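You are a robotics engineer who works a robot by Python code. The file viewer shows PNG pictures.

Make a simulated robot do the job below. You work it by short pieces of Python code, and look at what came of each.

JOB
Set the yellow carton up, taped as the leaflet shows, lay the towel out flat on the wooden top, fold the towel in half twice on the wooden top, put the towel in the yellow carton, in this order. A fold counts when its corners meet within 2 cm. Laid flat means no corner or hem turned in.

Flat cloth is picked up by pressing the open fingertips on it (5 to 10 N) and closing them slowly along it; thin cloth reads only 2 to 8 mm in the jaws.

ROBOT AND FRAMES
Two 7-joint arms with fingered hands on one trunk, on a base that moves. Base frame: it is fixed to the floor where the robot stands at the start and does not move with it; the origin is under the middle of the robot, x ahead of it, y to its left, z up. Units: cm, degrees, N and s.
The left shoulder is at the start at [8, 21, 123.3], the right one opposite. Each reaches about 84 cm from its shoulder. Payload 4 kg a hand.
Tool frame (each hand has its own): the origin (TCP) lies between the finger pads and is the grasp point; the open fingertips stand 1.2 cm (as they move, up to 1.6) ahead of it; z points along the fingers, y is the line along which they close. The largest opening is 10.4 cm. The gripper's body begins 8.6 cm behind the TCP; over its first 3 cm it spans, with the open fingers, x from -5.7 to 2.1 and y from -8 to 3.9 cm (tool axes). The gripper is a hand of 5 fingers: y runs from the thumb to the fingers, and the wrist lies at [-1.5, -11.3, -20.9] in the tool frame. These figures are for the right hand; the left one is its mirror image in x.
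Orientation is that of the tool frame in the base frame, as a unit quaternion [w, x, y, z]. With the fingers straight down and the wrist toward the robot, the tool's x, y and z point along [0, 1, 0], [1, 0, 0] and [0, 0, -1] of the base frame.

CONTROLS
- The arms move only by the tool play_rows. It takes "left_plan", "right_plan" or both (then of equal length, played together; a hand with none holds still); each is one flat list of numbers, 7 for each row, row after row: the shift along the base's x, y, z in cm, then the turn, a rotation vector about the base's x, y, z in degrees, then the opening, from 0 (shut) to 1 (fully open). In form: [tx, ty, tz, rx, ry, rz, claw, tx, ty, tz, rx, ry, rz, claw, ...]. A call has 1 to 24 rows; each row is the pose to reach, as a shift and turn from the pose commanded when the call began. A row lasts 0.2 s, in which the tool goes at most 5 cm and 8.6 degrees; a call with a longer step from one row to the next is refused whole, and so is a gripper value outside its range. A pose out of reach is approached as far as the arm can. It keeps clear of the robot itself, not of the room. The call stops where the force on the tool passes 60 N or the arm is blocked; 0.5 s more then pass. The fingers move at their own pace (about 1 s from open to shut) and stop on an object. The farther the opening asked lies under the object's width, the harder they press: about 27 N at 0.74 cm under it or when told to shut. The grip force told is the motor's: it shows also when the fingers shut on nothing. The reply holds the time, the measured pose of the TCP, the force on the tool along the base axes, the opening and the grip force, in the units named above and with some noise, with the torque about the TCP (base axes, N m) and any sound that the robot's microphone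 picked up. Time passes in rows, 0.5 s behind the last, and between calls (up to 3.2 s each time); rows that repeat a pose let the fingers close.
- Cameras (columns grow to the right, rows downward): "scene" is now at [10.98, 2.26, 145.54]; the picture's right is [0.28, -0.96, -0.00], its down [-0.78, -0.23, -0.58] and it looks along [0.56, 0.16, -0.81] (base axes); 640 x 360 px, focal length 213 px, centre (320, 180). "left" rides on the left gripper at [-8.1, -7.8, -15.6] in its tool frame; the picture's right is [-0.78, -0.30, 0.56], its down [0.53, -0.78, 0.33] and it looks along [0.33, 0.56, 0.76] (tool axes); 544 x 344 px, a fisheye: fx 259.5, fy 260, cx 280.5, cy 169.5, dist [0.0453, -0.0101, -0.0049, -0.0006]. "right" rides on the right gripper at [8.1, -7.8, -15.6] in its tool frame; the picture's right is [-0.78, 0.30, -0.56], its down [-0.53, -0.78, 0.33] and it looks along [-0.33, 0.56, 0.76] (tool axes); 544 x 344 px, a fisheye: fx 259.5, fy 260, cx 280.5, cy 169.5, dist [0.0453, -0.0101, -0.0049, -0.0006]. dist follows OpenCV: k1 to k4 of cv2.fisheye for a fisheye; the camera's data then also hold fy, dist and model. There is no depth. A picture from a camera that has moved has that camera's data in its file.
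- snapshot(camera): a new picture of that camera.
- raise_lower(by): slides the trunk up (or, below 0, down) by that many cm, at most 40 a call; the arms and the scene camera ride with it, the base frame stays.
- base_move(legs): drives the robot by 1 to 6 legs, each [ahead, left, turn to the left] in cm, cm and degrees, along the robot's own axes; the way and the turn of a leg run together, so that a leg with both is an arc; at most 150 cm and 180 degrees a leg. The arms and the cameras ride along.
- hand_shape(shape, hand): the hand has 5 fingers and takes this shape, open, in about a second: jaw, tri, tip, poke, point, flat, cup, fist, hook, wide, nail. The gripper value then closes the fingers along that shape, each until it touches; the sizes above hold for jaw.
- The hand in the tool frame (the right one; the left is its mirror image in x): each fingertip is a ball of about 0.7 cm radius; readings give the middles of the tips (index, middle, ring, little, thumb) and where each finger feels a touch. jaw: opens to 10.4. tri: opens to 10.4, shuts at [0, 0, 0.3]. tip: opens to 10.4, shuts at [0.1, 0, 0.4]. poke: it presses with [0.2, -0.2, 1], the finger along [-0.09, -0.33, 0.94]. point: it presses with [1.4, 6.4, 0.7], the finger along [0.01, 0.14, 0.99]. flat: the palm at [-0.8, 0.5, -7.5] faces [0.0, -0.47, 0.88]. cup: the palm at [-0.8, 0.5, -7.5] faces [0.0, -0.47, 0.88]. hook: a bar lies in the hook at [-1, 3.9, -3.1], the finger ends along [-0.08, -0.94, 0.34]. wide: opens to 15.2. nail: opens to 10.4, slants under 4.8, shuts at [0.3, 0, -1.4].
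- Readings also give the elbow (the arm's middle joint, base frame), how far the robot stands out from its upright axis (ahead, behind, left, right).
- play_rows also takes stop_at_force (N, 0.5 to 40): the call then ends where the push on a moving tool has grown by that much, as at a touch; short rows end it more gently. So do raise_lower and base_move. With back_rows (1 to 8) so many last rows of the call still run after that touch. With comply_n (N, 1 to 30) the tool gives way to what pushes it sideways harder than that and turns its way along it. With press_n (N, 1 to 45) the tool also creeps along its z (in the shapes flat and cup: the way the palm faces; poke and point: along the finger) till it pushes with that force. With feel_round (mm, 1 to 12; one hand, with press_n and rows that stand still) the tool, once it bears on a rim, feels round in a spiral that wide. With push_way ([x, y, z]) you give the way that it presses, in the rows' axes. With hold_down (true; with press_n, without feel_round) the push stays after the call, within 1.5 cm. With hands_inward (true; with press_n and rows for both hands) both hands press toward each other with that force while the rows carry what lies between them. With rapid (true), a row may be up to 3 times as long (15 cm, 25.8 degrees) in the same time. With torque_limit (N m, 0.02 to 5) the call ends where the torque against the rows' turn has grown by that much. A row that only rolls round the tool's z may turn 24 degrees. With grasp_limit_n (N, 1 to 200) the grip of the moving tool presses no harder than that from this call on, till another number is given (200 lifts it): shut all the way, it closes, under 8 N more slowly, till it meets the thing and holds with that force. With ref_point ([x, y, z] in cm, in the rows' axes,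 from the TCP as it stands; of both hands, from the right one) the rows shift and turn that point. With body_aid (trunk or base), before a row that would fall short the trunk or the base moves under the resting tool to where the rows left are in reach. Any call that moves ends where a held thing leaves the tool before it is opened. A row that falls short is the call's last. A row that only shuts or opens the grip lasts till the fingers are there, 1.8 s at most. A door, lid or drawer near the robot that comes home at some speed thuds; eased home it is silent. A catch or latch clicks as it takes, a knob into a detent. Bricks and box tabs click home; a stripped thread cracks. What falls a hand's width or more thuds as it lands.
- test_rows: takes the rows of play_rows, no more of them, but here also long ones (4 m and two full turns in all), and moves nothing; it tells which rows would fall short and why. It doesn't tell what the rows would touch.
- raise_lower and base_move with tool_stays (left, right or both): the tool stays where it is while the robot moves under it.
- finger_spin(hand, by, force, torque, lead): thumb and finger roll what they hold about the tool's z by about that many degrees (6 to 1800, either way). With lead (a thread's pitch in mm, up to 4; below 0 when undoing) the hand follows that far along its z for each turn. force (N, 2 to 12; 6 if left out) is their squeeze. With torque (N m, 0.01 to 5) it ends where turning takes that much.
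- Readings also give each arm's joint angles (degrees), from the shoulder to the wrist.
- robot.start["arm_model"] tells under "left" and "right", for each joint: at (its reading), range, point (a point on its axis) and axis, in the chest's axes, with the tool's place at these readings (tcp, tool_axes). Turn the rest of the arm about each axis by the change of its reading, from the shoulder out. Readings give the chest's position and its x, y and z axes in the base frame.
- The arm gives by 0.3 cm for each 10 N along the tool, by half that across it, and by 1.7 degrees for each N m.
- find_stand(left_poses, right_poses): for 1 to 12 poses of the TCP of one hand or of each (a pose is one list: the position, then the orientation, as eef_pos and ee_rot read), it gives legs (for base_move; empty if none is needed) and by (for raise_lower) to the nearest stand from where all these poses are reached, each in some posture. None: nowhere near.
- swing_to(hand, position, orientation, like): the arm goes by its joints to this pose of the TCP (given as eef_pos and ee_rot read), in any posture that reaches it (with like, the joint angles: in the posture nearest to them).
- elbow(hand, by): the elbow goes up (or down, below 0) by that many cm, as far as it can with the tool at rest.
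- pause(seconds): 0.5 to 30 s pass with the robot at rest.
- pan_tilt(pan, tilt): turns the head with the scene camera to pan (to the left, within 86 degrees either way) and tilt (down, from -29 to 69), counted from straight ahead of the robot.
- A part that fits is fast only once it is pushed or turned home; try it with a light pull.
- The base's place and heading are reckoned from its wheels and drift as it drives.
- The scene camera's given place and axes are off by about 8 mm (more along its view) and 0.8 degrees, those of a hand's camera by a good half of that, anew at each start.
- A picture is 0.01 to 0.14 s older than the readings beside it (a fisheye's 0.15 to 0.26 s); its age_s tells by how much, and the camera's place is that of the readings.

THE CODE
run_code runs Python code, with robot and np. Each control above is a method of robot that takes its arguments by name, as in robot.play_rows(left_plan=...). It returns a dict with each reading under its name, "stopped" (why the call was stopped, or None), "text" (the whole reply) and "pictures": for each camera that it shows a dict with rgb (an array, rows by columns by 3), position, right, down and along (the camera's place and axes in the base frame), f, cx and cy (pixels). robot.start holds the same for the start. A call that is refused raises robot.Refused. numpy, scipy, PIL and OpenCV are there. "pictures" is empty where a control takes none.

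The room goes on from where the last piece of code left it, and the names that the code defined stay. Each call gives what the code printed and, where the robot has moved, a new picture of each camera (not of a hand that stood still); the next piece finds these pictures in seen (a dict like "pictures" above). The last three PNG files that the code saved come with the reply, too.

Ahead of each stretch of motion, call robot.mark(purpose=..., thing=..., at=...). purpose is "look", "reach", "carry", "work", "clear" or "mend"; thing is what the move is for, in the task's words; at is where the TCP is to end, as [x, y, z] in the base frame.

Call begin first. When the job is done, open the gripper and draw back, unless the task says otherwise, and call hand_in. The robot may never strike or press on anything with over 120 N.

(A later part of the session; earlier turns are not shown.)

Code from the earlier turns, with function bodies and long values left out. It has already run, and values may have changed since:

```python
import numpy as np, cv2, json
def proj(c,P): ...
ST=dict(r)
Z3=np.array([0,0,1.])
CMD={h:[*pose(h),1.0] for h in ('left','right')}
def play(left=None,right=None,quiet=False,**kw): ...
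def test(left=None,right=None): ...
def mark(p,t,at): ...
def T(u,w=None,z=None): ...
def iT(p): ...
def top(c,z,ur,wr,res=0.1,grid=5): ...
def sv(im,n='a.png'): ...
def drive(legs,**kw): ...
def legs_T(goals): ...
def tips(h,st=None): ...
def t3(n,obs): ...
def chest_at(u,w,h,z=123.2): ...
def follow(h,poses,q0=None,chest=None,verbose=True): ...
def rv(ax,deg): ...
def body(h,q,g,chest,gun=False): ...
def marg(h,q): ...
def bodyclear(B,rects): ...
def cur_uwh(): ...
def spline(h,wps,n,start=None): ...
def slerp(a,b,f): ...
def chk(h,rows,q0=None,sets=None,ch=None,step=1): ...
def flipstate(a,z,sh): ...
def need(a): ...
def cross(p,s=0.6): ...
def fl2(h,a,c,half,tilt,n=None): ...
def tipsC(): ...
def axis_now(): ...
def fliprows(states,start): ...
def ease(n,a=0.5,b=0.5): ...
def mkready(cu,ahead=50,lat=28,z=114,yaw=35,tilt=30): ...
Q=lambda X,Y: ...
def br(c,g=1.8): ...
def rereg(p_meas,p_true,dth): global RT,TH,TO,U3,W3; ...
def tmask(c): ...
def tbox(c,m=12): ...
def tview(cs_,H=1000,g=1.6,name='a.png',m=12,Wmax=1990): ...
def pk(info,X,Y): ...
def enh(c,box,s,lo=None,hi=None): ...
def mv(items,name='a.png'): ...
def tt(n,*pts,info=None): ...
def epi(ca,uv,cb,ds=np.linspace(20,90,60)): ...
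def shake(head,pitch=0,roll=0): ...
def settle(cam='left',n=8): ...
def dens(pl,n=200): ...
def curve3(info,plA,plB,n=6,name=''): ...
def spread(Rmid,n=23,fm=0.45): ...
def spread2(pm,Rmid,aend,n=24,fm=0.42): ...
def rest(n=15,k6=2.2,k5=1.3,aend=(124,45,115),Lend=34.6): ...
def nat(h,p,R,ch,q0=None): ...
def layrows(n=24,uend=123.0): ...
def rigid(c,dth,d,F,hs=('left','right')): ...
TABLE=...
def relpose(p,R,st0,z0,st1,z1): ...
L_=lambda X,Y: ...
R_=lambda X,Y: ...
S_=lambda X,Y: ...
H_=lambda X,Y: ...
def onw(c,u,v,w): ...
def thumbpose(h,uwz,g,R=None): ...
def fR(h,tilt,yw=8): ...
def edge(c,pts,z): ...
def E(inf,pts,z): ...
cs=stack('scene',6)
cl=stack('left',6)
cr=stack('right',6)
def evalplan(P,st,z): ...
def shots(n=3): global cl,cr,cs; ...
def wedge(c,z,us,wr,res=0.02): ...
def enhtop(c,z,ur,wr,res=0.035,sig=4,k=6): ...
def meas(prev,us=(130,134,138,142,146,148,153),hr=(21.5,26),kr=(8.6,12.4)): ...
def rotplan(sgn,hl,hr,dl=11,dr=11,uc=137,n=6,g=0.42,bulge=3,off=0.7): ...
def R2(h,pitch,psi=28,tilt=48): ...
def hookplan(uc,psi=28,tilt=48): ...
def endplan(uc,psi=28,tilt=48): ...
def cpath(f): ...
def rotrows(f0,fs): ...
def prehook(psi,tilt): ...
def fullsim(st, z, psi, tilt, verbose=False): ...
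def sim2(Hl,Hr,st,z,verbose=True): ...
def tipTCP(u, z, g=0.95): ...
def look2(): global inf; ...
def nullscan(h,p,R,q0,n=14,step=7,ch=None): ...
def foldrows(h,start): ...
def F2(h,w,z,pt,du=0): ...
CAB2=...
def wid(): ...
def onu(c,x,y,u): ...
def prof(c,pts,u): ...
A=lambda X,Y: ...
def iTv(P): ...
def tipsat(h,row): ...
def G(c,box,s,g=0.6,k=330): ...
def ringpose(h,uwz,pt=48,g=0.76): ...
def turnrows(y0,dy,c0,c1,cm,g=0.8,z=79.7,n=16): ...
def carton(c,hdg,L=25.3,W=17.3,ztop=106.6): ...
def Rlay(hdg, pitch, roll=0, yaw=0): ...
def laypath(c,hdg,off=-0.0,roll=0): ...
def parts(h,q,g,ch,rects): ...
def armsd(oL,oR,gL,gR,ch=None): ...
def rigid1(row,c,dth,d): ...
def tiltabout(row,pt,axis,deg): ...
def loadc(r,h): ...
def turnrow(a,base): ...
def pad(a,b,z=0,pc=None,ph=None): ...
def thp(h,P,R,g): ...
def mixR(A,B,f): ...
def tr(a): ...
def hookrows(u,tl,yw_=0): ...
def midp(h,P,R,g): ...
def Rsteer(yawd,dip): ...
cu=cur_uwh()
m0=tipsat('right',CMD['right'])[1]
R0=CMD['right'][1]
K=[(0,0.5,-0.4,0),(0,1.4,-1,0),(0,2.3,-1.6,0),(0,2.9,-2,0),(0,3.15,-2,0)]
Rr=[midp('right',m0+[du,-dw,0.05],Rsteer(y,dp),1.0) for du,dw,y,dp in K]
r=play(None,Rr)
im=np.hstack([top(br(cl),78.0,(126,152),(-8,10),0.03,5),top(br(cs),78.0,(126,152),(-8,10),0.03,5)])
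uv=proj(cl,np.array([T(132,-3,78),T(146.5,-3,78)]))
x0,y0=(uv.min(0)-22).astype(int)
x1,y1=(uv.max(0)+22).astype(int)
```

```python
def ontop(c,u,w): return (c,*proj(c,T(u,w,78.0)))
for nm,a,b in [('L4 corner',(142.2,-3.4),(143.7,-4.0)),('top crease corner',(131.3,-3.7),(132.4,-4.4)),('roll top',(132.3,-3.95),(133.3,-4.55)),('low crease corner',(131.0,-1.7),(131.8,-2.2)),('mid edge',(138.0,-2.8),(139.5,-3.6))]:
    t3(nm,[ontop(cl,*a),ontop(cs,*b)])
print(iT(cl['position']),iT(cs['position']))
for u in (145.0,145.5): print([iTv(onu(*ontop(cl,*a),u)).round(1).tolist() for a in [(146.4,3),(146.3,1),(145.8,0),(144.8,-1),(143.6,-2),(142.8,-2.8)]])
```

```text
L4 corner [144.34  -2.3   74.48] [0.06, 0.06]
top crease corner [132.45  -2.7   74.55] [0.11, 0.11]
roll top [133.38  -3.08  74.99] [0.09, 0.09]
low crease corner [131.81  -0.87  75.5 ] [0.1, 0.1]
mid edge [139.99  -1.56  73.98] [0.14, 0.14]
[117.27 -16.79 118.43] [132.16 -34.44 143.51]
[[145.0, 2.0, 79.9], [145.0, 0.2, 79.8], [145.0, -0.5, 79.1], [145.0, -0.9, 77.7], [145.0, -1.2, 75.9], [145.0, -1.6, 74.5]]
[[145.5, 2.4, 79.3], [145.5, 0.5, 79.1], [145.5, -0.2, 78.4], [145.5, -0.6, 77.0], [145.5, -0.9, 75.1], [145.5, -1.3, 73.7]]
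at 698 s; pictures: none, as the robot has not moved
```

```python
p,R,g=CMD['right']
row=tiltabout((p,R,g),tips('right')[4],RT.apply([1.,0,0]),3.0)   # fingers up, thumb stays
print(tipsat('right',row).round(2).tolist())
Rr=[row,row]+[(row[0]+RT.apply([0,d,0]),row[1],g) for d in (0.25,0.6,0.95,1.15,1.2)]
mark('mend','towel, less overhang',Rr[-1][0])
r=play(None,Rr,press_n=1.5)
print(iTv(tips('right')).round(2).tolist())
shots(5)
im=np.hstack([top(br(cl),78.0,(126,152),(-8,10),0.03,5),top(br(cs),78.0,(126,152),(-8,10),0.03,5)]); sv(im,'b.png')
```

```text
[[138.12, 16.21, 79.87], [139.8, 16.03, 79.65], [141.53, 15.92, 79.92], [143.11, 15.33, 81.68], [137.41, 4.33, 79.19]]
  > right joints allow a turn about the tool's z of: [100.0, -130.0]
  > stops so far: 2, the hardest at 90 N
right p [184.9  -14.05  79.44] err [0. 0. 0.] rerr 0.0 F [-0.7, -0.3, 1.2] w 10.39 gf 0.0 q [21.9, 43.7, -75.7, 77.6, 9.3, -65.5, 62.9]
[[138.06, 17.26, 79.49], [139.78, 17.18, 79.28], [141.52, 17.07, 79.61], [143.04, 16.44, 81.28], [137.27, 5.42, 78.93]]
at 700 s; pictures: scene, right, b.png
```

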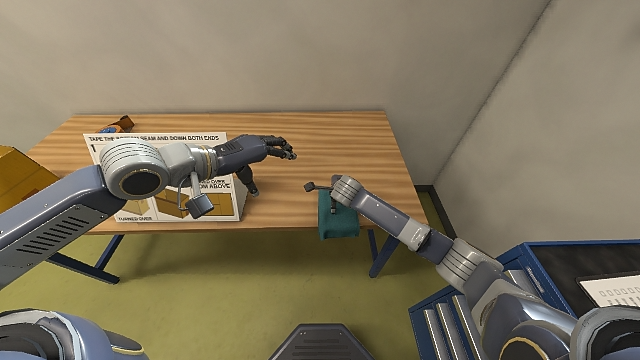

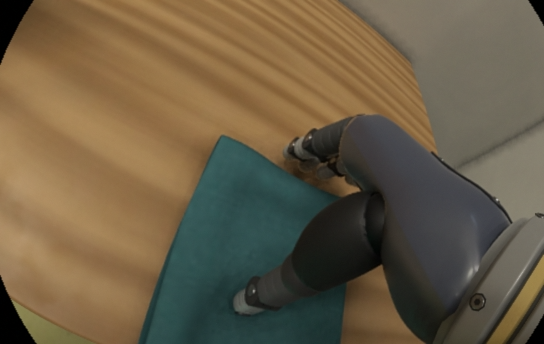

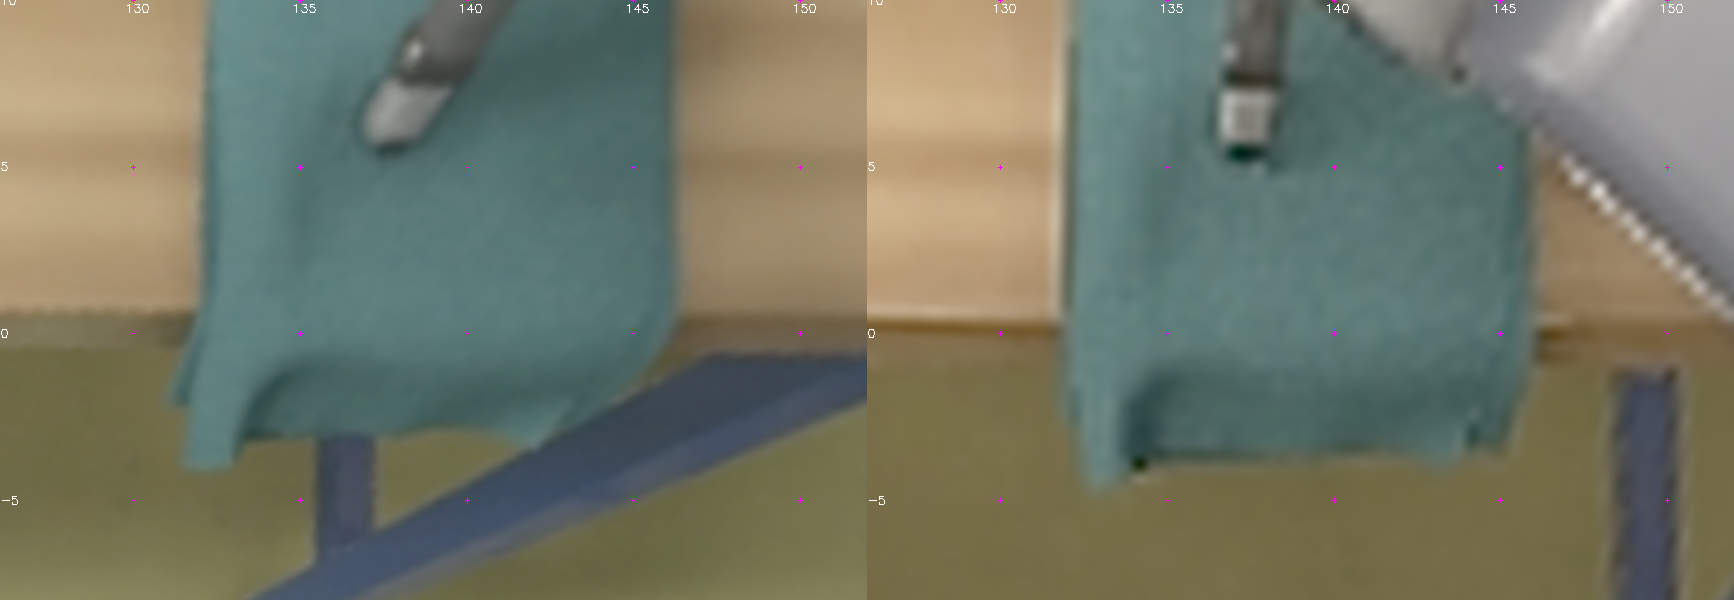

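```python
row=tuple(CMD['right']); g=1.0
Rr=[row,row,row]+[(row[0]+RT.apply([0,d,0]),row[1],g) for d in (0.25,0.6,1.0,1.3,1.4)]
r=play(None,Rr,press_n=4)
print(iTv(tips('right')).round(2).tolist(),loadc(r,'right'))
shots(3)
im=np.hstack([top(br(cl),78.0,(126,152),(-8,10),0.03,5),top(br(cs),78.0,(126,152),(-8,10),0.03,5)]); sv(im,'b.png')
```

```text
> right joints allow a turn about the tool's z of: [90.0, -120.0]
  > stops so far: 2, the hardest at 90 N
right p [185.14 -12.71  79.43] err [0. 0. 0.] rerr 0.0 F [-0.6, -1.7, 4.1] w 10.18 gf 0.1 q [19.9, 45.2, -74.1, 74.0, 10.7, -63.7, 62.1]
[[138.0, 18.62, 79.48], [139.72, 18.55, 79.27], [141.46, 18.45, 79.6], [142.98, 17.82, 81.27], [137.26, 6.78, 78.92]] [-0.2 -6.3]
at 702 s; pictures: scene, right, b.png
```

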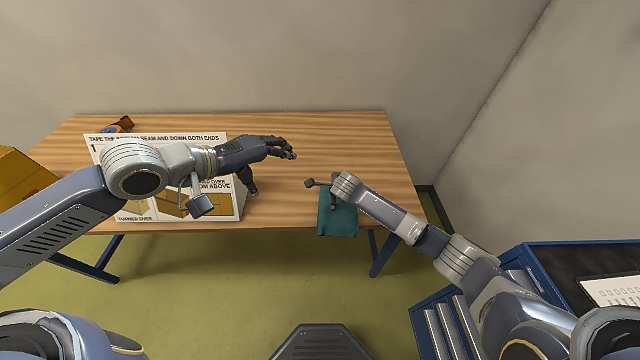

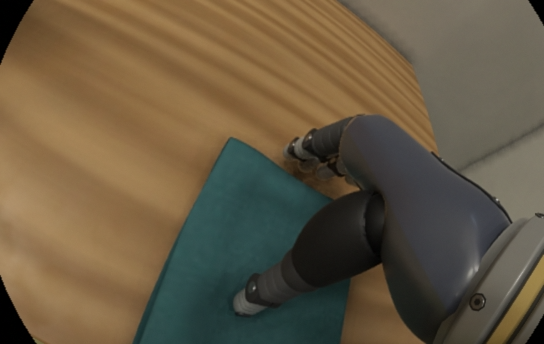

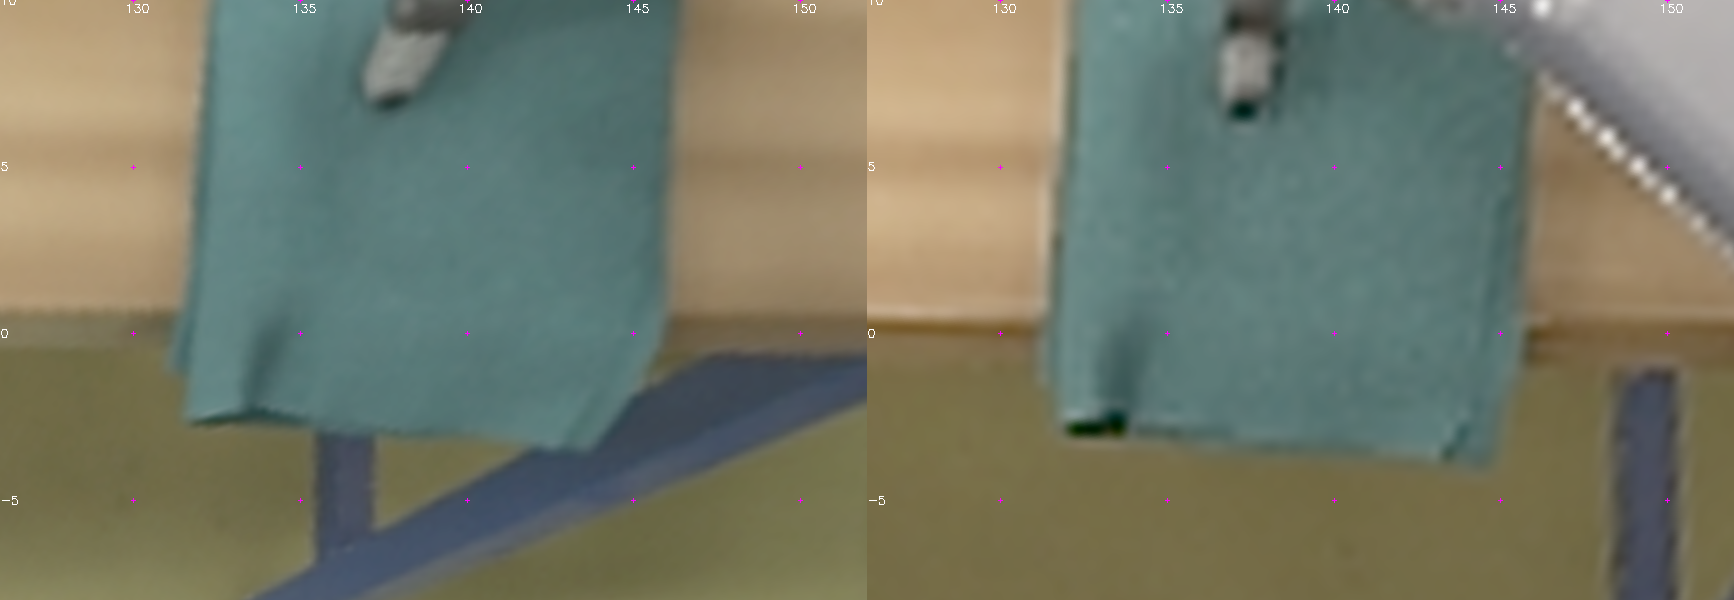

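```python
for nm,a,b in [('L4 corner',(142.7,-3.35),(143.4,-3.7)),('L3 corner',(143.7,-3.5),(144.6,-4.0)),('top crease corner',(131.55,-2.7),(131.8,-3.05)),('low crease corner',(131.1,-1.15),(131.2,-1.5))]:
    t3(nm,[ontop(cl,*a),ontop(cs,*b)])
print(iT(ST['right_elbow']),ST['right_joint angles'],cur_uwh())
# candidate stands and tilts for the pinch, following from the present posture
def hookplan(u,tl,g=0.75,zl=73.9):
    R=fR('right',tl,-3)
    return [thp('right',np.array(x[:3]),R,x[3]) for x in [(u,-8,77,g),(u,-3.5,zl,g),(u,-0.4,zl,g),(u,-0.4,79.2,0.6),(u,-0.4,79.2,0)]]
for st in [(124,-53,-1.5),(124,-57,-1.5),(124,-61,-1.5),(118,-57,-1.5)]:
  for zc in (106,113,120):
    ch=chest_at(*st,z=zc); s=''
    p0,R0_=relpose(CMD['right'][0]+[0,0,6],CMD['right'][1],cur_uwh(),120.2,st,zc)
    for tl in (70,82):
        rows=hookplan(141,tl)
        o=follow('right',[(p0,R0_)]+[r_[:2] for r_ in rows],None,ch,verbose=False)[1:]
        s+=' | %d ep %.1f marg %d cab %.1f q %s'%(tl,max(x[1] for x in o),min(marg('right',x[0]) for x in o),min(bodyclear(body('right',x[0],1,ch),CAB2) for x in o),o[2][0].round(0))
    print(st,zc,s)
```

```text
L4 corner [143.7   -2.86  76.36] [0.06, 0.06]
L3 corner [145.04  -2.9   75.87] [0.1, 0.1]
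top crease corner [131.83  -2.49  77.07] [0.11, 0.11]
low crease corner [131.23  -1.08  77.46] [0.13, 0.13]
[162.42 -19.42  98.54] [19.9, 45.2, -74.1, 74.0, 10.7, -63.7, 62.1] [131.85 -46.26  -1.1 ]
(124, -53, -1.5) 106  | 70 ep 0.0 marg 4 cab 2.1 q [  68.   38. -124.   91.  -89.  -63.  123.] | 82 ep 0.0 marg 3 cab 2.8 q [  64.   36. -125.   81. -101.  -75.  133.]
(124, -53, -1.5) 113  | 70 ep 0.0 marg 2 cab 3.8 q [  64.   33. -125.   76.  -96.  -67.  134.] | 82 ep 0.0 marg 2 cab 5.4 q [  57.   29. -121.   63. -107.  -80.  144.]
(124, -53, -1.5) 120  | 70 ep 0.0 marg 2 cab 7.3 q [  55.   26. -118.   57. -103.  -72.  146.] | 82 ep 0.0 marg 6 cab 9.5 q [  38.   22. -104.   39. -111.  -87.  156.]
(124, -57, -1.5) 106  | 70 ep 0.0 marg 14 cab 4.4 q [  63.   33. -111.   85.  -93.  -54.  124.] | 82 ep 0.0 marg 13 cab 4.6 q [  57.   34. -112.   75. -104.  -69.  137.]
(124, -57, -1.5) 113  | 70 ep 0.0 marg 12 cab 5.7 q [  56.   30. -111.   69. -100.  -61.  137.] | 82 ep 0.0 marg 13 cab 7.0 q [  47.   29. -107.   56. -108.  -76.  147.]
(124, -57, -1.5) 120  | 70 ep 0.0 marg 14 cab 8.7 q [  42.   26. -102.   49. -105.  -68.  150.] | 82 ep 0.0 marg 11 cab 11.1 q [  22.   26.  -92.   30. -106.  -86.  160.]
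(124, -61, -1.5) 106  | 70 ep 0.0 marg 27 cab 7.2 q [ 53.  31. -96.  77. -97. -48. 127.] | 82 ep 0.0 marg 25 cab 6.7 q [  47.   33. -100.   67. -106.  -66.  140.]
(124, -61, -1.5) 113  | 70 ep 0.0 marg 24 cab 8.1 q [  45.   30.  -97.   62. -102.  -57.  140.] | 82 ep 0.0 marg 20 cab 9.0 q [  34.   31.  -95.   48. -107.  -75.  151.]
(124, -61, -1.5) 120  | 70 ep 0.0 marg 18 cab 10.6 q [  28.   29.  -91.   40. -103.  -67.  154.] | 82 ep 0.0 marg 4 cab 12.8 q [  5.  31. -84.  14. -98. -86. 168.]
(118, -57, -1.5) 106  | 70 ep 0.0 marg 14 cab 8.1 q [  71.   39. -115.   85.  -95.  -52.  133.] | 82 ep 0.0 marg 11 cab 8.1 q [  65.   39. -117.   75. -105.  -68.  144.]
(118, -57, -1.5) 113  | 70 ep 0.0 marg 10 cab 9.5 q [  65.   35. -116.   70. -102.  -59.  145.] | 82 ep 0.0 marg 10 cab 10.4 q [  56.   33. -114.   57. -109.  -76.  154.]
(118, -57, -1.5) 120  | 70 ep 0.0 marg 11 cab 12.4 q [  53.   30. -110.   50. -107.  -67.  156.] | 82 ep 0.0 marg 5 cab 14.4 q [  35.   28. -100.   30. -109.  -85.  166.]
at 702 s; pictures: none, as the robot has not moved
```

```python
p,R,g=CMD['right']
R1=fR('right',14,-4)
Rr=[(p+[0,0,z]+RT.apply([du,dw,0]),mixR(R,R1,f),g_) for z,du,dw,f,g_ in [(1.0,0,0,0,1.0),(3.2,0.3,0,0.25,0.95),(5.8,1.0,0,0.6,0.87),(7.6,1.8,0,0.9,0.8),(8.2,2.2,0,1,0.75)]]
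o=chk('right',Rr,sets={'cab':CAB2,'tab':TABLE})
mark('reach','towel, its overhanging end',T(141,-4,80))
r=play(None,Rr); print(iT(ST['right_elbow']))
r=drive(legs_T([(124,-57,-1.5)]))
print(iT(ST['right_elbow']),iT(CMD['right'][0]),cur_uwh())
shots(4)
im=np.hstack([top(br(cl),78.0,(120,152),(-8,22),0.04,5),top(br(cs),78.0,(120,152),(-8,22),0.04,5)]); sv(im,'b.png')
```

```text
right ep 0.0 marg [50, 48, 45, 44, 44] q [ 26.  46. -75.  89.   2. -71.  59.]
    cab [8.4, 8.1, 7.6, 7.0, 6.7]
    tab [1.0, 2.9, 5.2, 6.8, 7.4]
  > right joints allow a turn about the tool's z of: [140.0, -190.0]
  > stops so far: 2, the hardest at 90 N
right p [187.51 -13.04  87.31] err [ 0.21  0.11 -0.32] rerr 0.6 F [-0.2, 0.4, 0.3] w 8.15 gf 6.7 q [27.3, 46.4, -77.2, 89.3, 2.1, -69.8, 60.8]
[165.07 -20.89  99.04]
  > stops so far: 2, the hardest at 90 N
None [157.52, -77.97, 76.6] [124.05 -56.74   0.  ]
[157.24 -31.16  99.41] [132.87   2.24  87.29] [124.05 -56.74  -1.8 ]
at 706 s; pictures: scene, right, left, b.png
```

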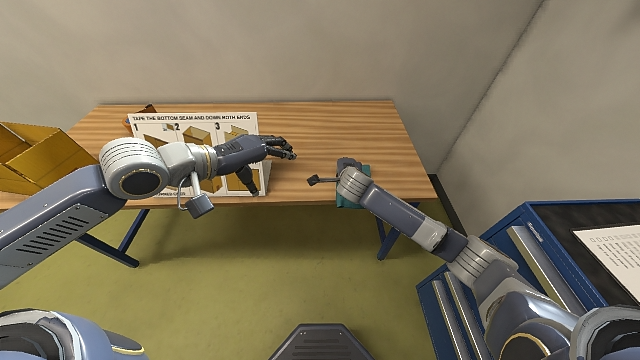

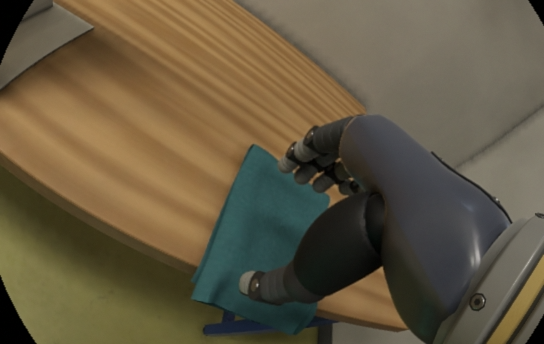

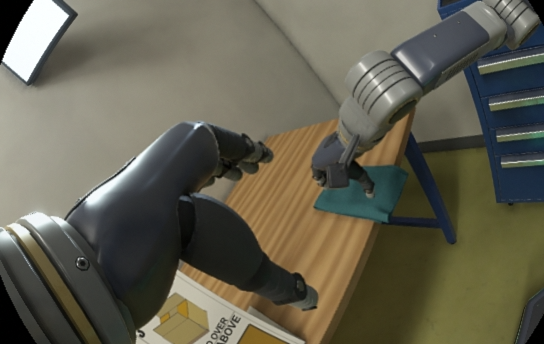

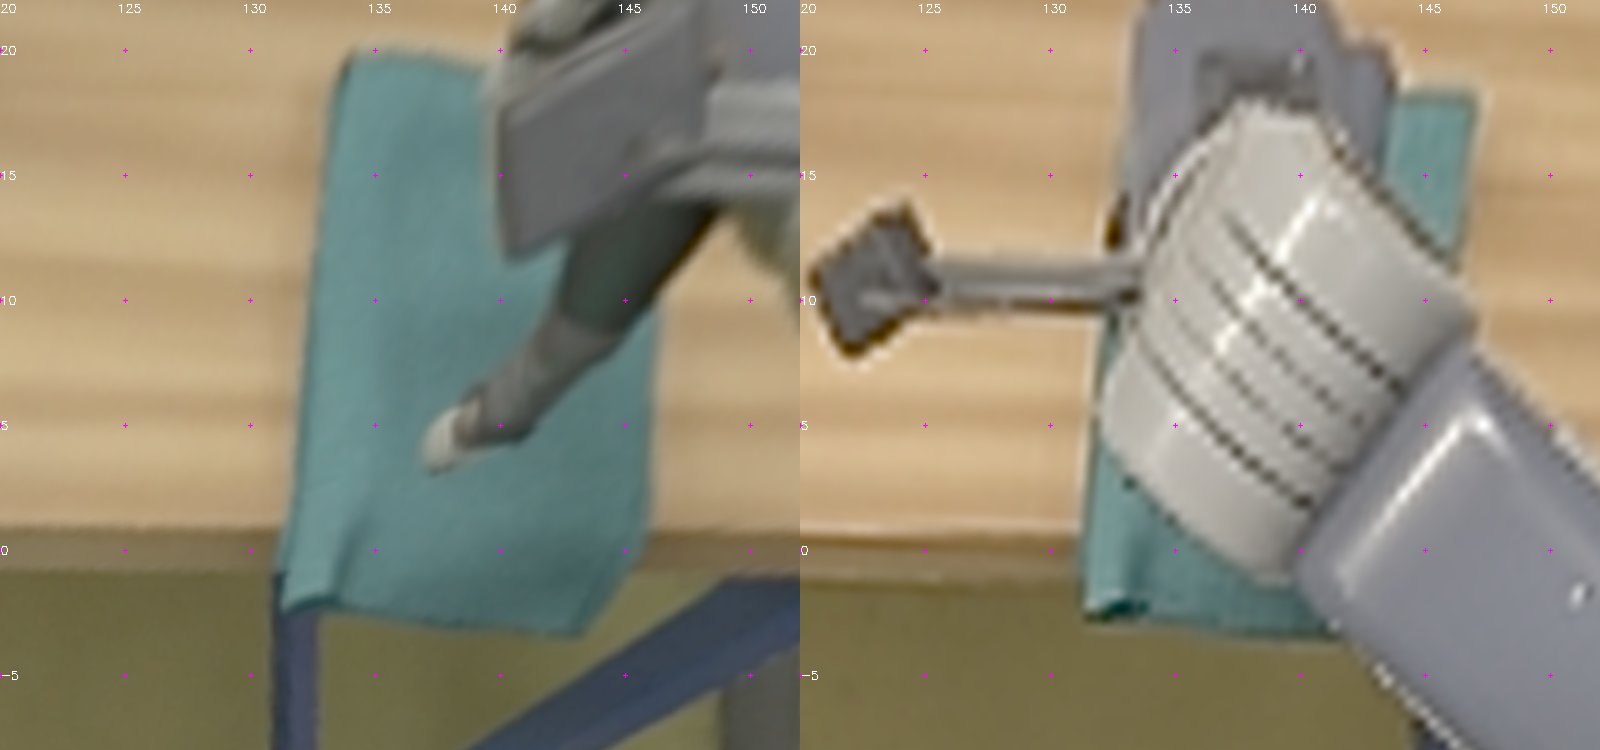

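```python
print(iTv(tips('right')).round(1).tolist())
TL=72; RH=fR('right',TL,-5)
wps=[thp('right',np.array([136.5,-7.5,81.5]),fR('right',42,-5),0.75),thp('right',np.array([139.2,-8,75.8]),fR('right',66,-5),0.75),thp('right',np.array([139.5,-4.6,73.9]),RH,0.75)]
Rr=spline('right',wps,13)
o=chk('right',Rr,sets={'cab':CAB2,'tab':TABLE})
rest=[thp('right',np.array(x[:3]),RH,x[3]) for x in [(139.9,-0.2,73.9,.75),(139.9,-0.2,79.2,0.6),(139.9,-0.2,79.2,0)]]
t=test(None,Rr+rest)
print(tipsat('right',rest[0]).round(1).tolist())
```

```text
[[132.7, 6.9, 88.0], [134.3, 6.7, 88.0], [136.0, 6.5, 88.5], [137.4, 6.2, 89.8], [132.5, -2.3, 85.8]]
right max step 2.1 4.9
right ep 0.0 marg [46, 49, 51, 49, 42, 30, 21, 14, 11, 11, 15, 25, 28] q [  50.   24. -115.   55. -102.  -76.  144.]
    cab [12.8, 11.9, 11.5, 11.6, 11.8, 10.8, 9.1, 7.9, 7.5, 8.0, 9.4, 11.4, 12.6]
    tab [7.2, 6.9, 6.8, 6.9, 7.2, 7.6, 8.3, 8.8, 8.7, 8.2, 6.8, 5.2, 4.1]
every row is in reach
right fingertips at the last pose, as now bent (base frame): [[184.3, -23.8, 84.3], [185.9, -24.3, 84.3], [187.4, -25.2, 84.4], [188.5, -26.8, 85.1], [184.0, -26.8, 75.5]]
[[139.6, 2.8, 82.7], [141.3, 2.7, 82.7], [142.9, 2.2, 82.9], [144.2, 0.4, 83.3], [139.9, -0.2, 73.9]]
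at 706 s; pictures: scene
```

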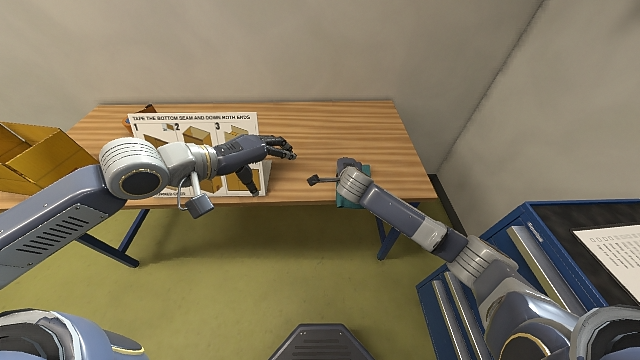

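```python
mark('reach','towel, its overhanging end',rest[0][0])
r=play(None,Rr); print(iT(ST['right_elbow']),iTv(tips('right')).round(2).tolist())
shots(5)
print(iT(cr['position']))
sv(G(cr,(20,90,400,344),4,0.75,400),'a.png')
```

```text
> right joints allow a turn about the tool's z of: [50.0, -100.0]
  > stops so far: 2, the hardest at 90 N
right p [183.68 -28.7   78.55] err [0.19 0.11 0.11] rerr 0.4 F [0.4, -0.1, -0.6] w 7.77 gf 0.1 q [50.3, 23.8, -115.5, 55.1, -102.7, -76.7, 144.2]
[156.57 -42.71  92.77] [[139.38, -1.38, 82.86], [140.99, -1.48, 82.81], [142.66, -2.06, 82.98], [144.04, -3.41, 83.48], [139.66, -4.36, 73.87]]
[130.45 -18.76  76.05]
at 709 s; pictures: scene, right, a.png
```

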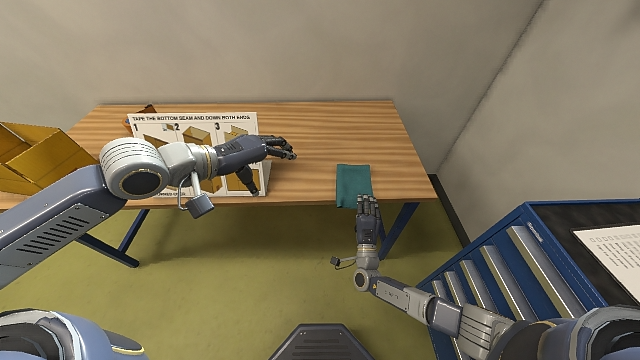

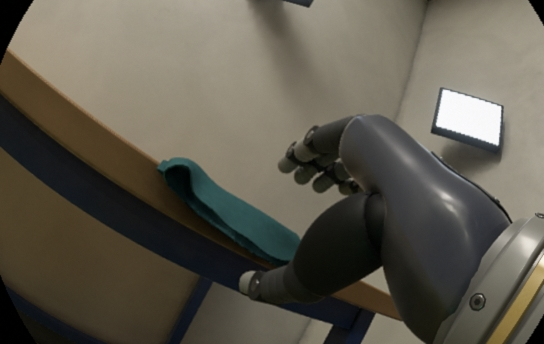

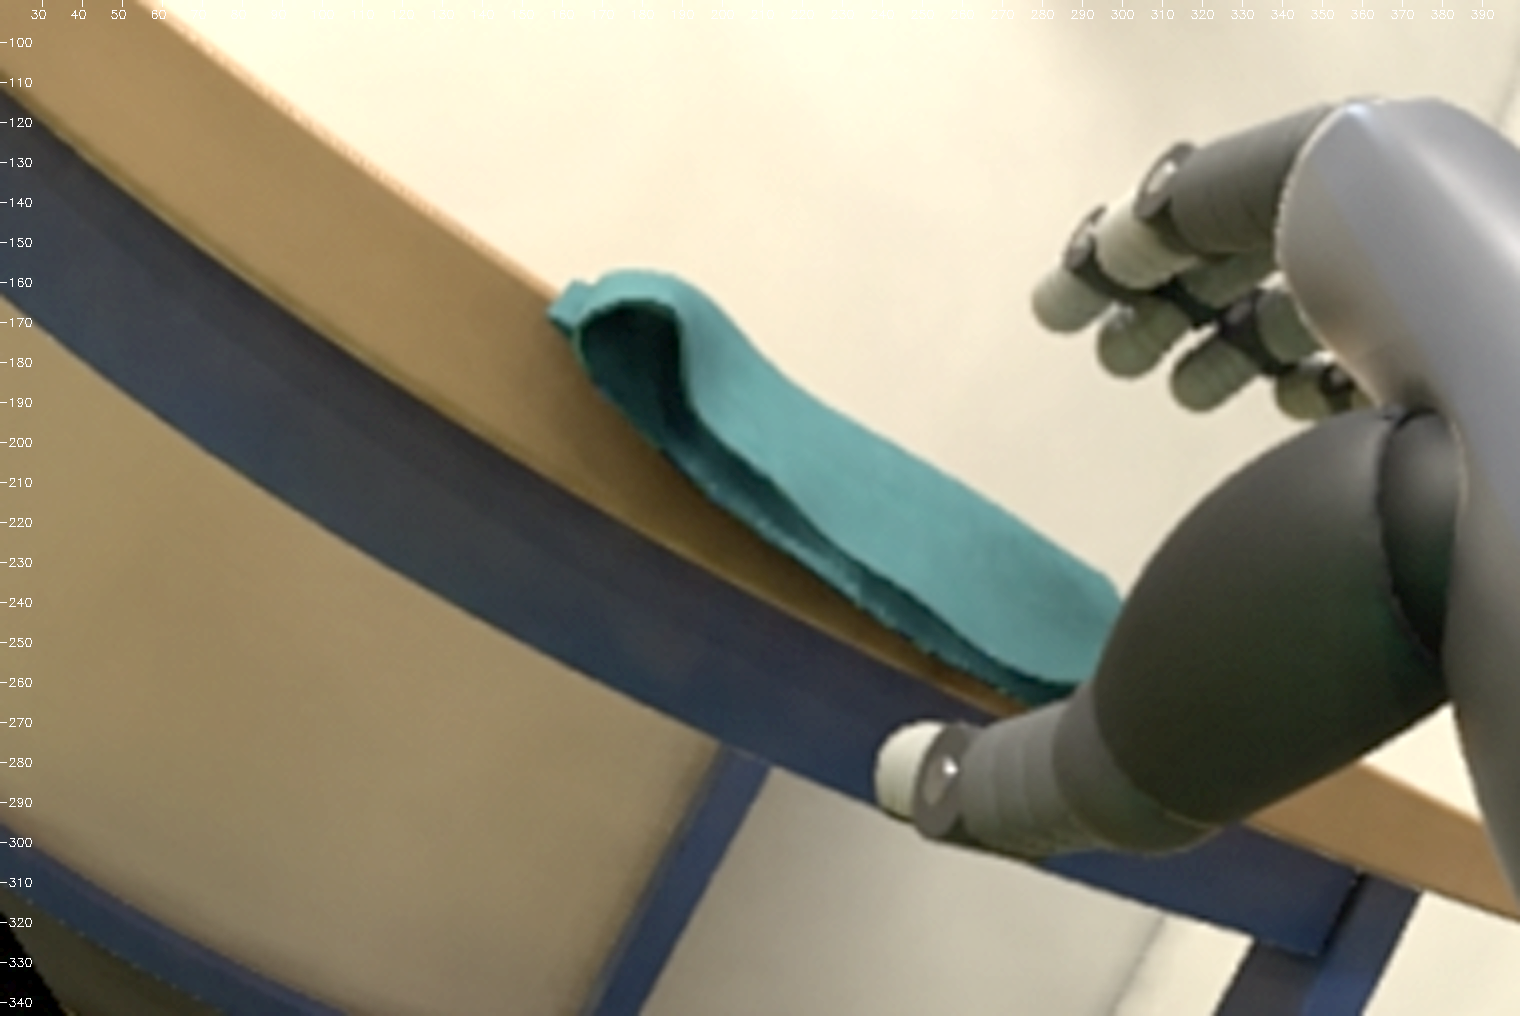

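```python
K=[(139.7,-3.0,73.8),(139.8,-1.4,73.8),(139.85,-0.45,73.9),(139.9,-0.3,74.6),(139.9,-0.3,75.5),(139.9,-0.3,76.4),(139.9,-0.3,77.3),(139.9,-0.3,78.0)]
Rr=[thp('right',np.array(x),RH,0.75) for x in K]
r=play(None,Rr,stop_at_force=5); print(iT(ST['right_elbow']),iTv(tips('right')).round(2).tolist())
shots(5)
sv(G(cr,(90,110,380,330),5,0.7,420),'a.png')
im=np.hstack([top(br(cl),78.5,(126,152),(-8,10),0.03,5),top(br(cs),78.5,(126,152),(-8,10),0.03,5)]); sv(im,'b.png')
```

```text
> right_touch: [-, -, -, -, [-0.01, -4.45, 0.93]]
  > right joints allow a turn about the tool's z of: [70.0, -90.0]
  > stops so far: 2, the hardest at 90 N
right p [184.65 -24.65  82.45] err [-0.1   0.03 -0.09] rerr 0.1 F [-0.5, -0.5, -0.3] w 7.83 gf 0.0 q [47.8, 27.4, -107.9, 60.8, -101.0, -69.0, 139.9]
[157.36 -41.22  93.14] [[139.52, 2.82, 86.74], [141.13, 2.71, 86.7], [142.79, 2.12, 86.87], [144.17, 0.78, 87.38], [139.8, -0.23, 77.78]]
at 713 s; pictures: scene, right, a.png, b.png
```

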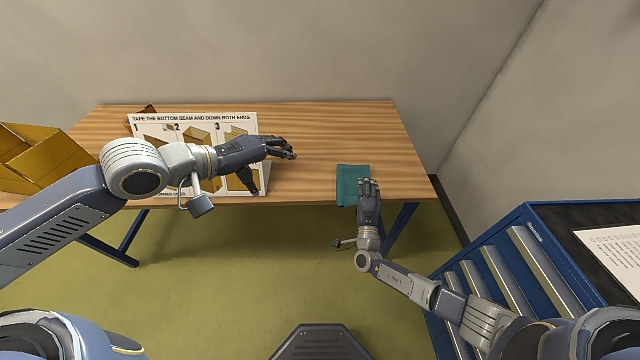

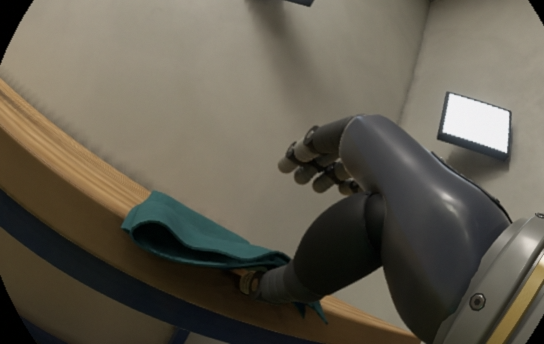

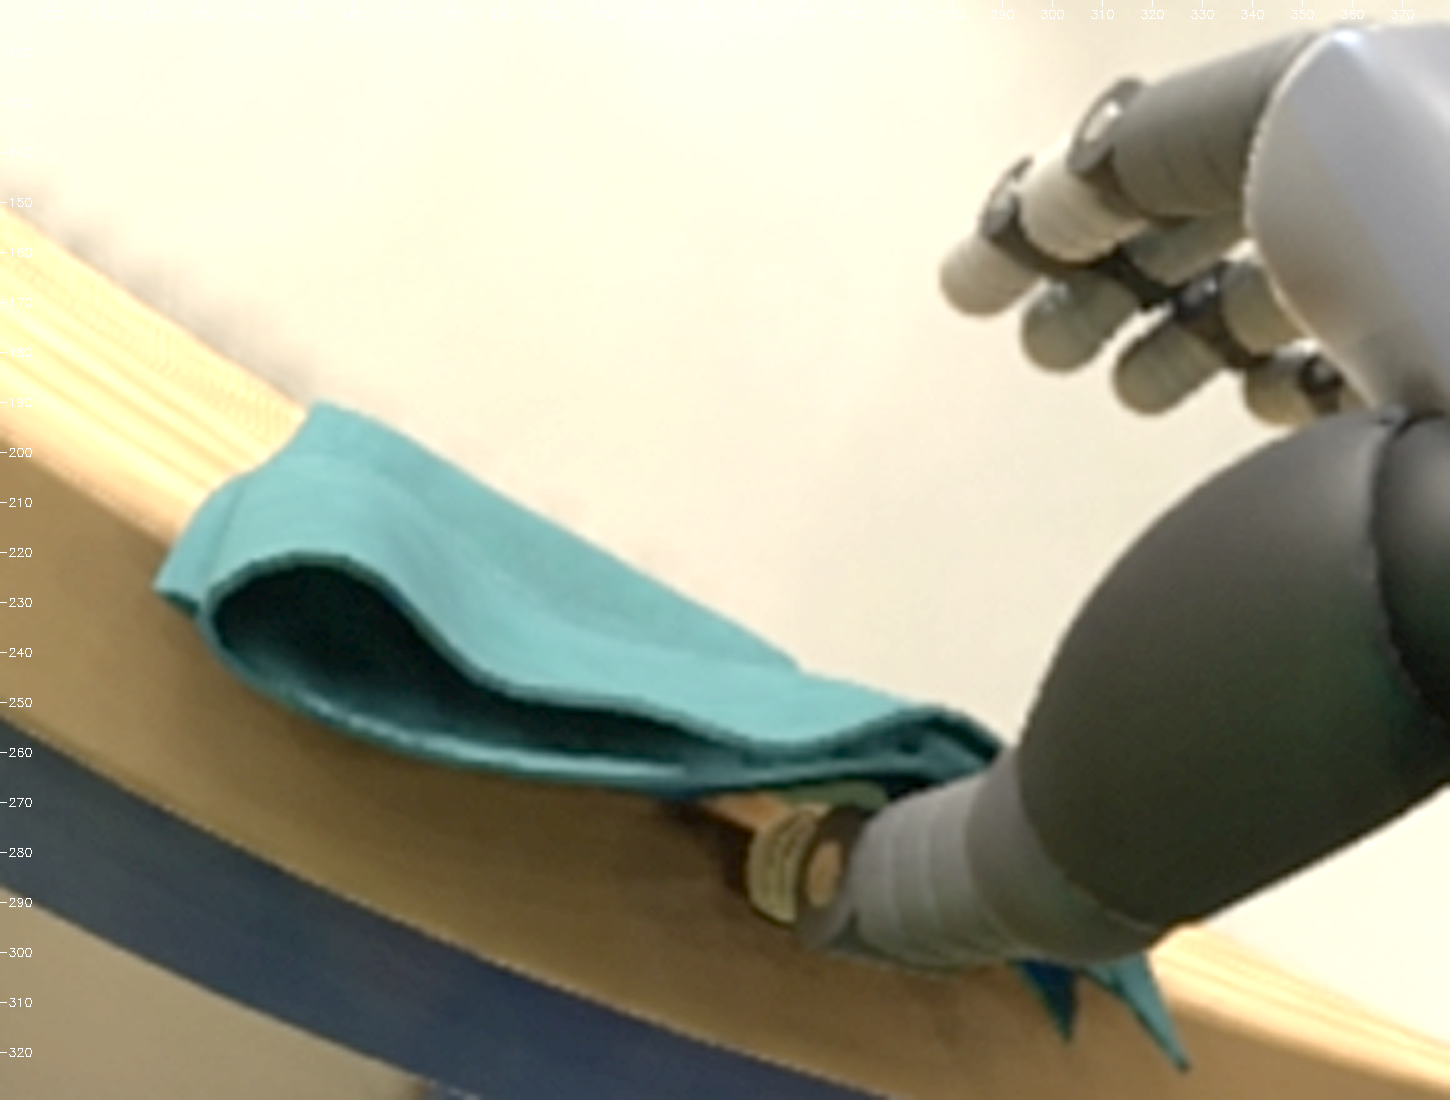

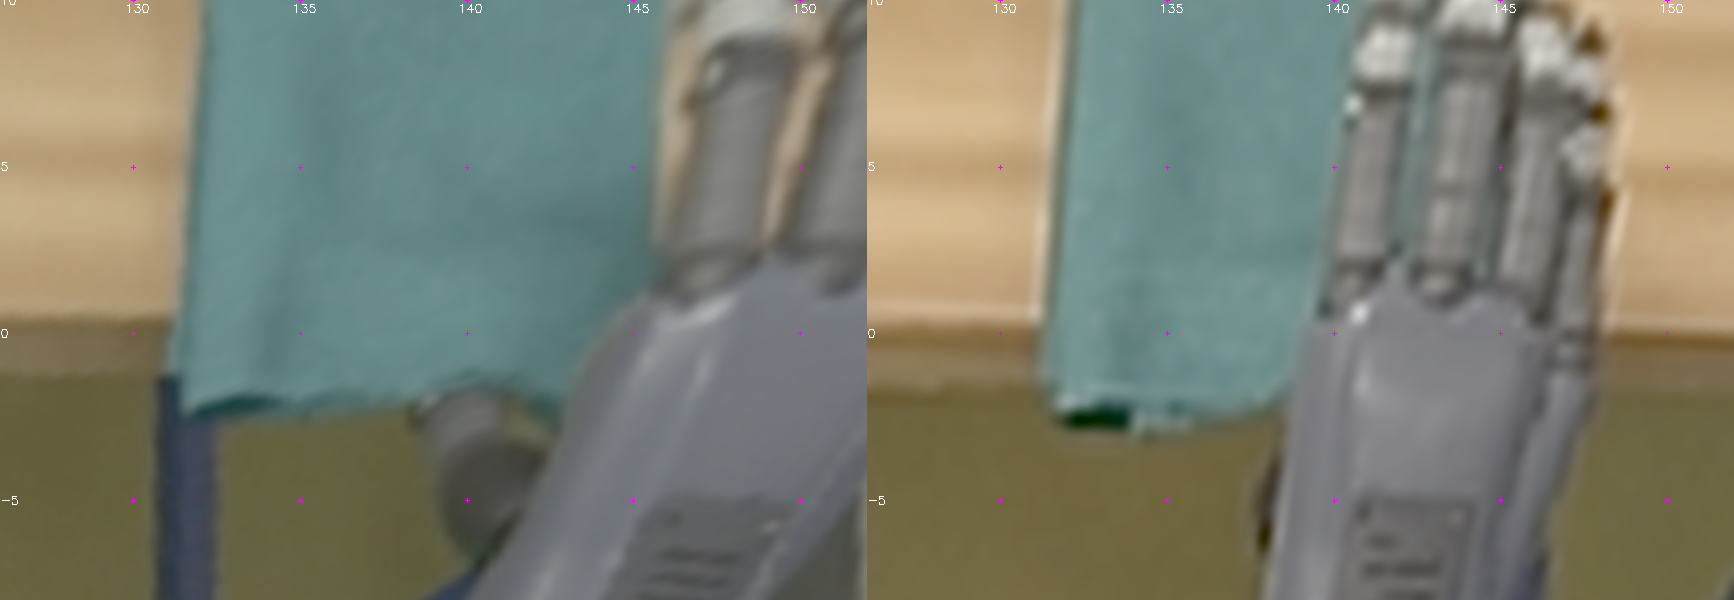

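```python
shots(10)
a=G(cr,(205,235,335,330),12,0.5,470); sv(a,'a.png')
uv=proj(cl,np.array([T(140,-1,79)]))[0]; print(uv)
x,y=uv.astype(int); sv(G(cl,(x-35,y-35,x+35,y+35),13,0.7,440),'b.png')
for w in (0,-1,-2,-3): print(w,[proj(cr,T(139.7,w,z)).round(0).tolist() for z in (78.8,79.3,79.8,80.3)],[proj(cl,T(139.7,w,z)).round(0).tolist() for z in (79.3,79.8)])
```

```text
[392.13 183.13]
0 [[256.0, 269.0], [259.0, 262.0], [263.0, 255.0], [266.0, 248.0]] [[387.0, 184.0], [386.0, 182.0]]
-1 [[263.0, 274.0], [266.0, 266.0], [270.0, 259.0], [274.0, 252.0]] [[391.0, 183.0], [390.0, 182.0]]
-2 [[271.0, 279.0], [274.0, 271.0], [278.0, 264.0], [282.0, 256.0]] [[395.0, 183.0], [395.0, 182.0]]
-3 [[279.0, 285.0], [283.0, 277.0], [287.0, 269.0], [292.0, 261.0]] [[400.0, 183.0], [399.0, 182.0]]
at 713 s; pictures: a.png, b.png
```

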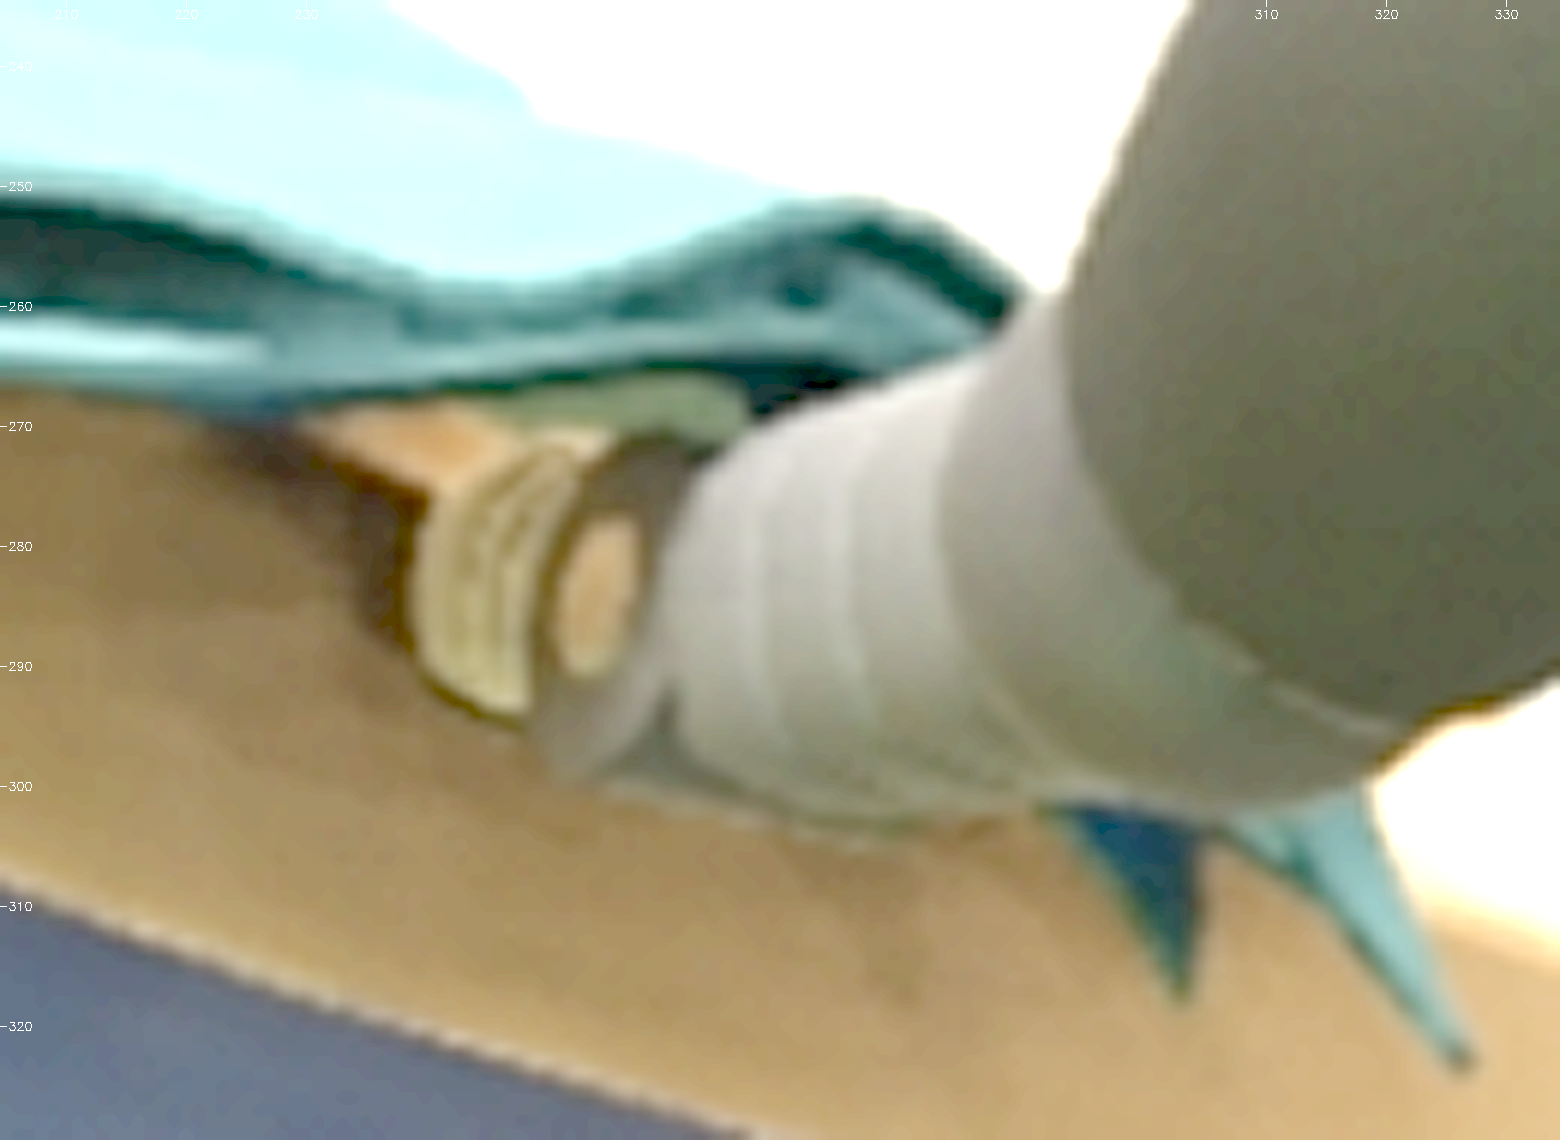

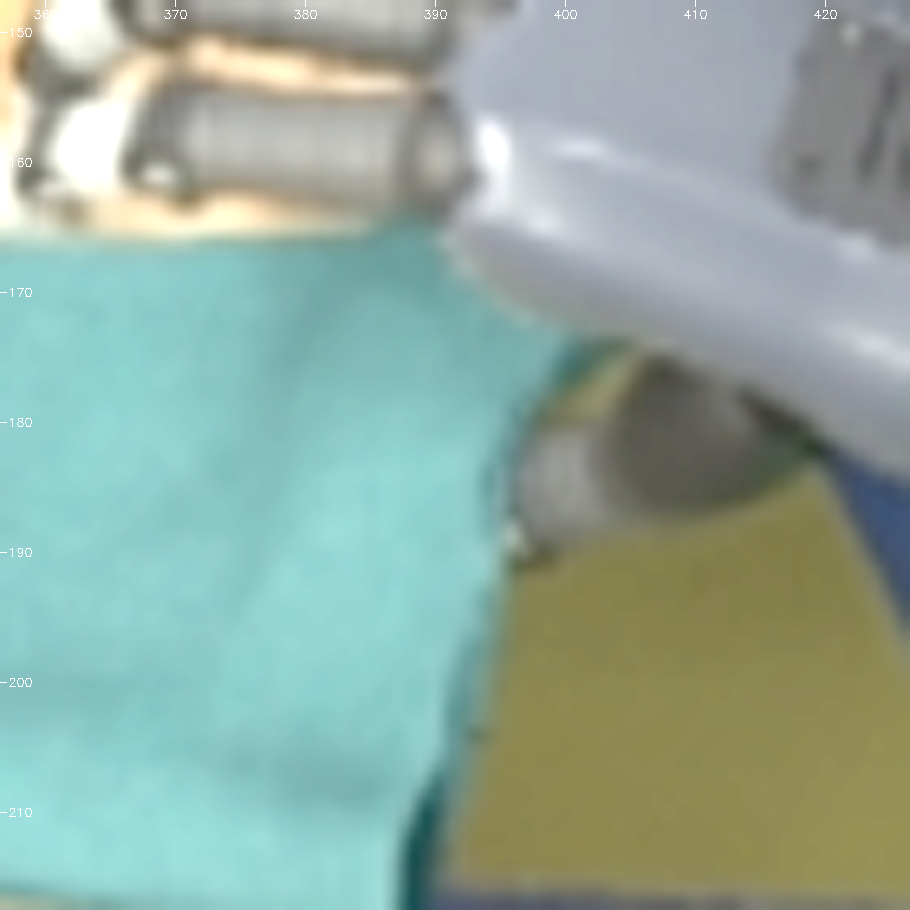

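```python
gs=[0.71,0.64,0.56,0.48,0.40,0.32,0.24,0.16,0.09,0.03,0,0,0]
Rr=[]
for i,g_ in enumerate(gs):
    f=min(1,i/8); Rr.append(thp('right',np.array([139.9,-0.38+0.25*f**2,78.15+0.8*f]),RH,g_))
print(tipsat('right',Rr[-1]).round(1).tolist())
mark('work','towel, pinch its four layers',Rr[-1][0])
r=play(None,Rr,grasp_limit_n=14); print(iTv(tips('right')).round(2).tolist(),r['right_fingertips'])
shots(6)
sv(G(cr,(110,110,380,300),5,0.6,440),'a.png')
im=np.hstack([top(br(cl),79,(126,152),(-8,10),0.03,5),top(br(cs),79,(126,152),(-8,10),0.03,5)]); sv(im,'b.png')
```

```text
[[139.4, 0.5, 80.3], [141.0, 0.3, 80.3], [142.6, -0.2, 80.6], [144.0, -1.4, 81.1], [139.9, -0.1, 79.0]]
  > left_mean force: [-0.16, -0.21, 0.25]
  > right_mean force: [0.13, -0.53, 2.21]
  > right_touch: [-, -, -, -, [0.34, -1.63, 1.25]]
  > right joints allow a turn about the tool's z of: [60.0, -300.0]
  > stops so far: 2, the hardest at 90 N
right p [184.47 -25.8   79.84] err [ 0.05 -0.07  0.04] rerr 0.1 F [-0.5, -0.2, 1.8] w 0.04 gf 13.8 q [44.9, 25.5, -107.7, 54.6, -102.2, -72.7, 143.9]
[[139.6, 0.48, 80.22], [141.08, 0.29, 80.12], [142.77, -0.36, 79.85], [144.2, -1.76, 80.33], [139.99, -0.14, 78.7]] [[0.42, 0.57, 0.52], [-1.07, 0.45, 0.49], [-2.81, 0.05, 0.09], [-4.36, 0.12, -1.26], [-0.02, -1.06, 0.43]]
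at 716 s; pictures: scene, right, a.png, b.png
```

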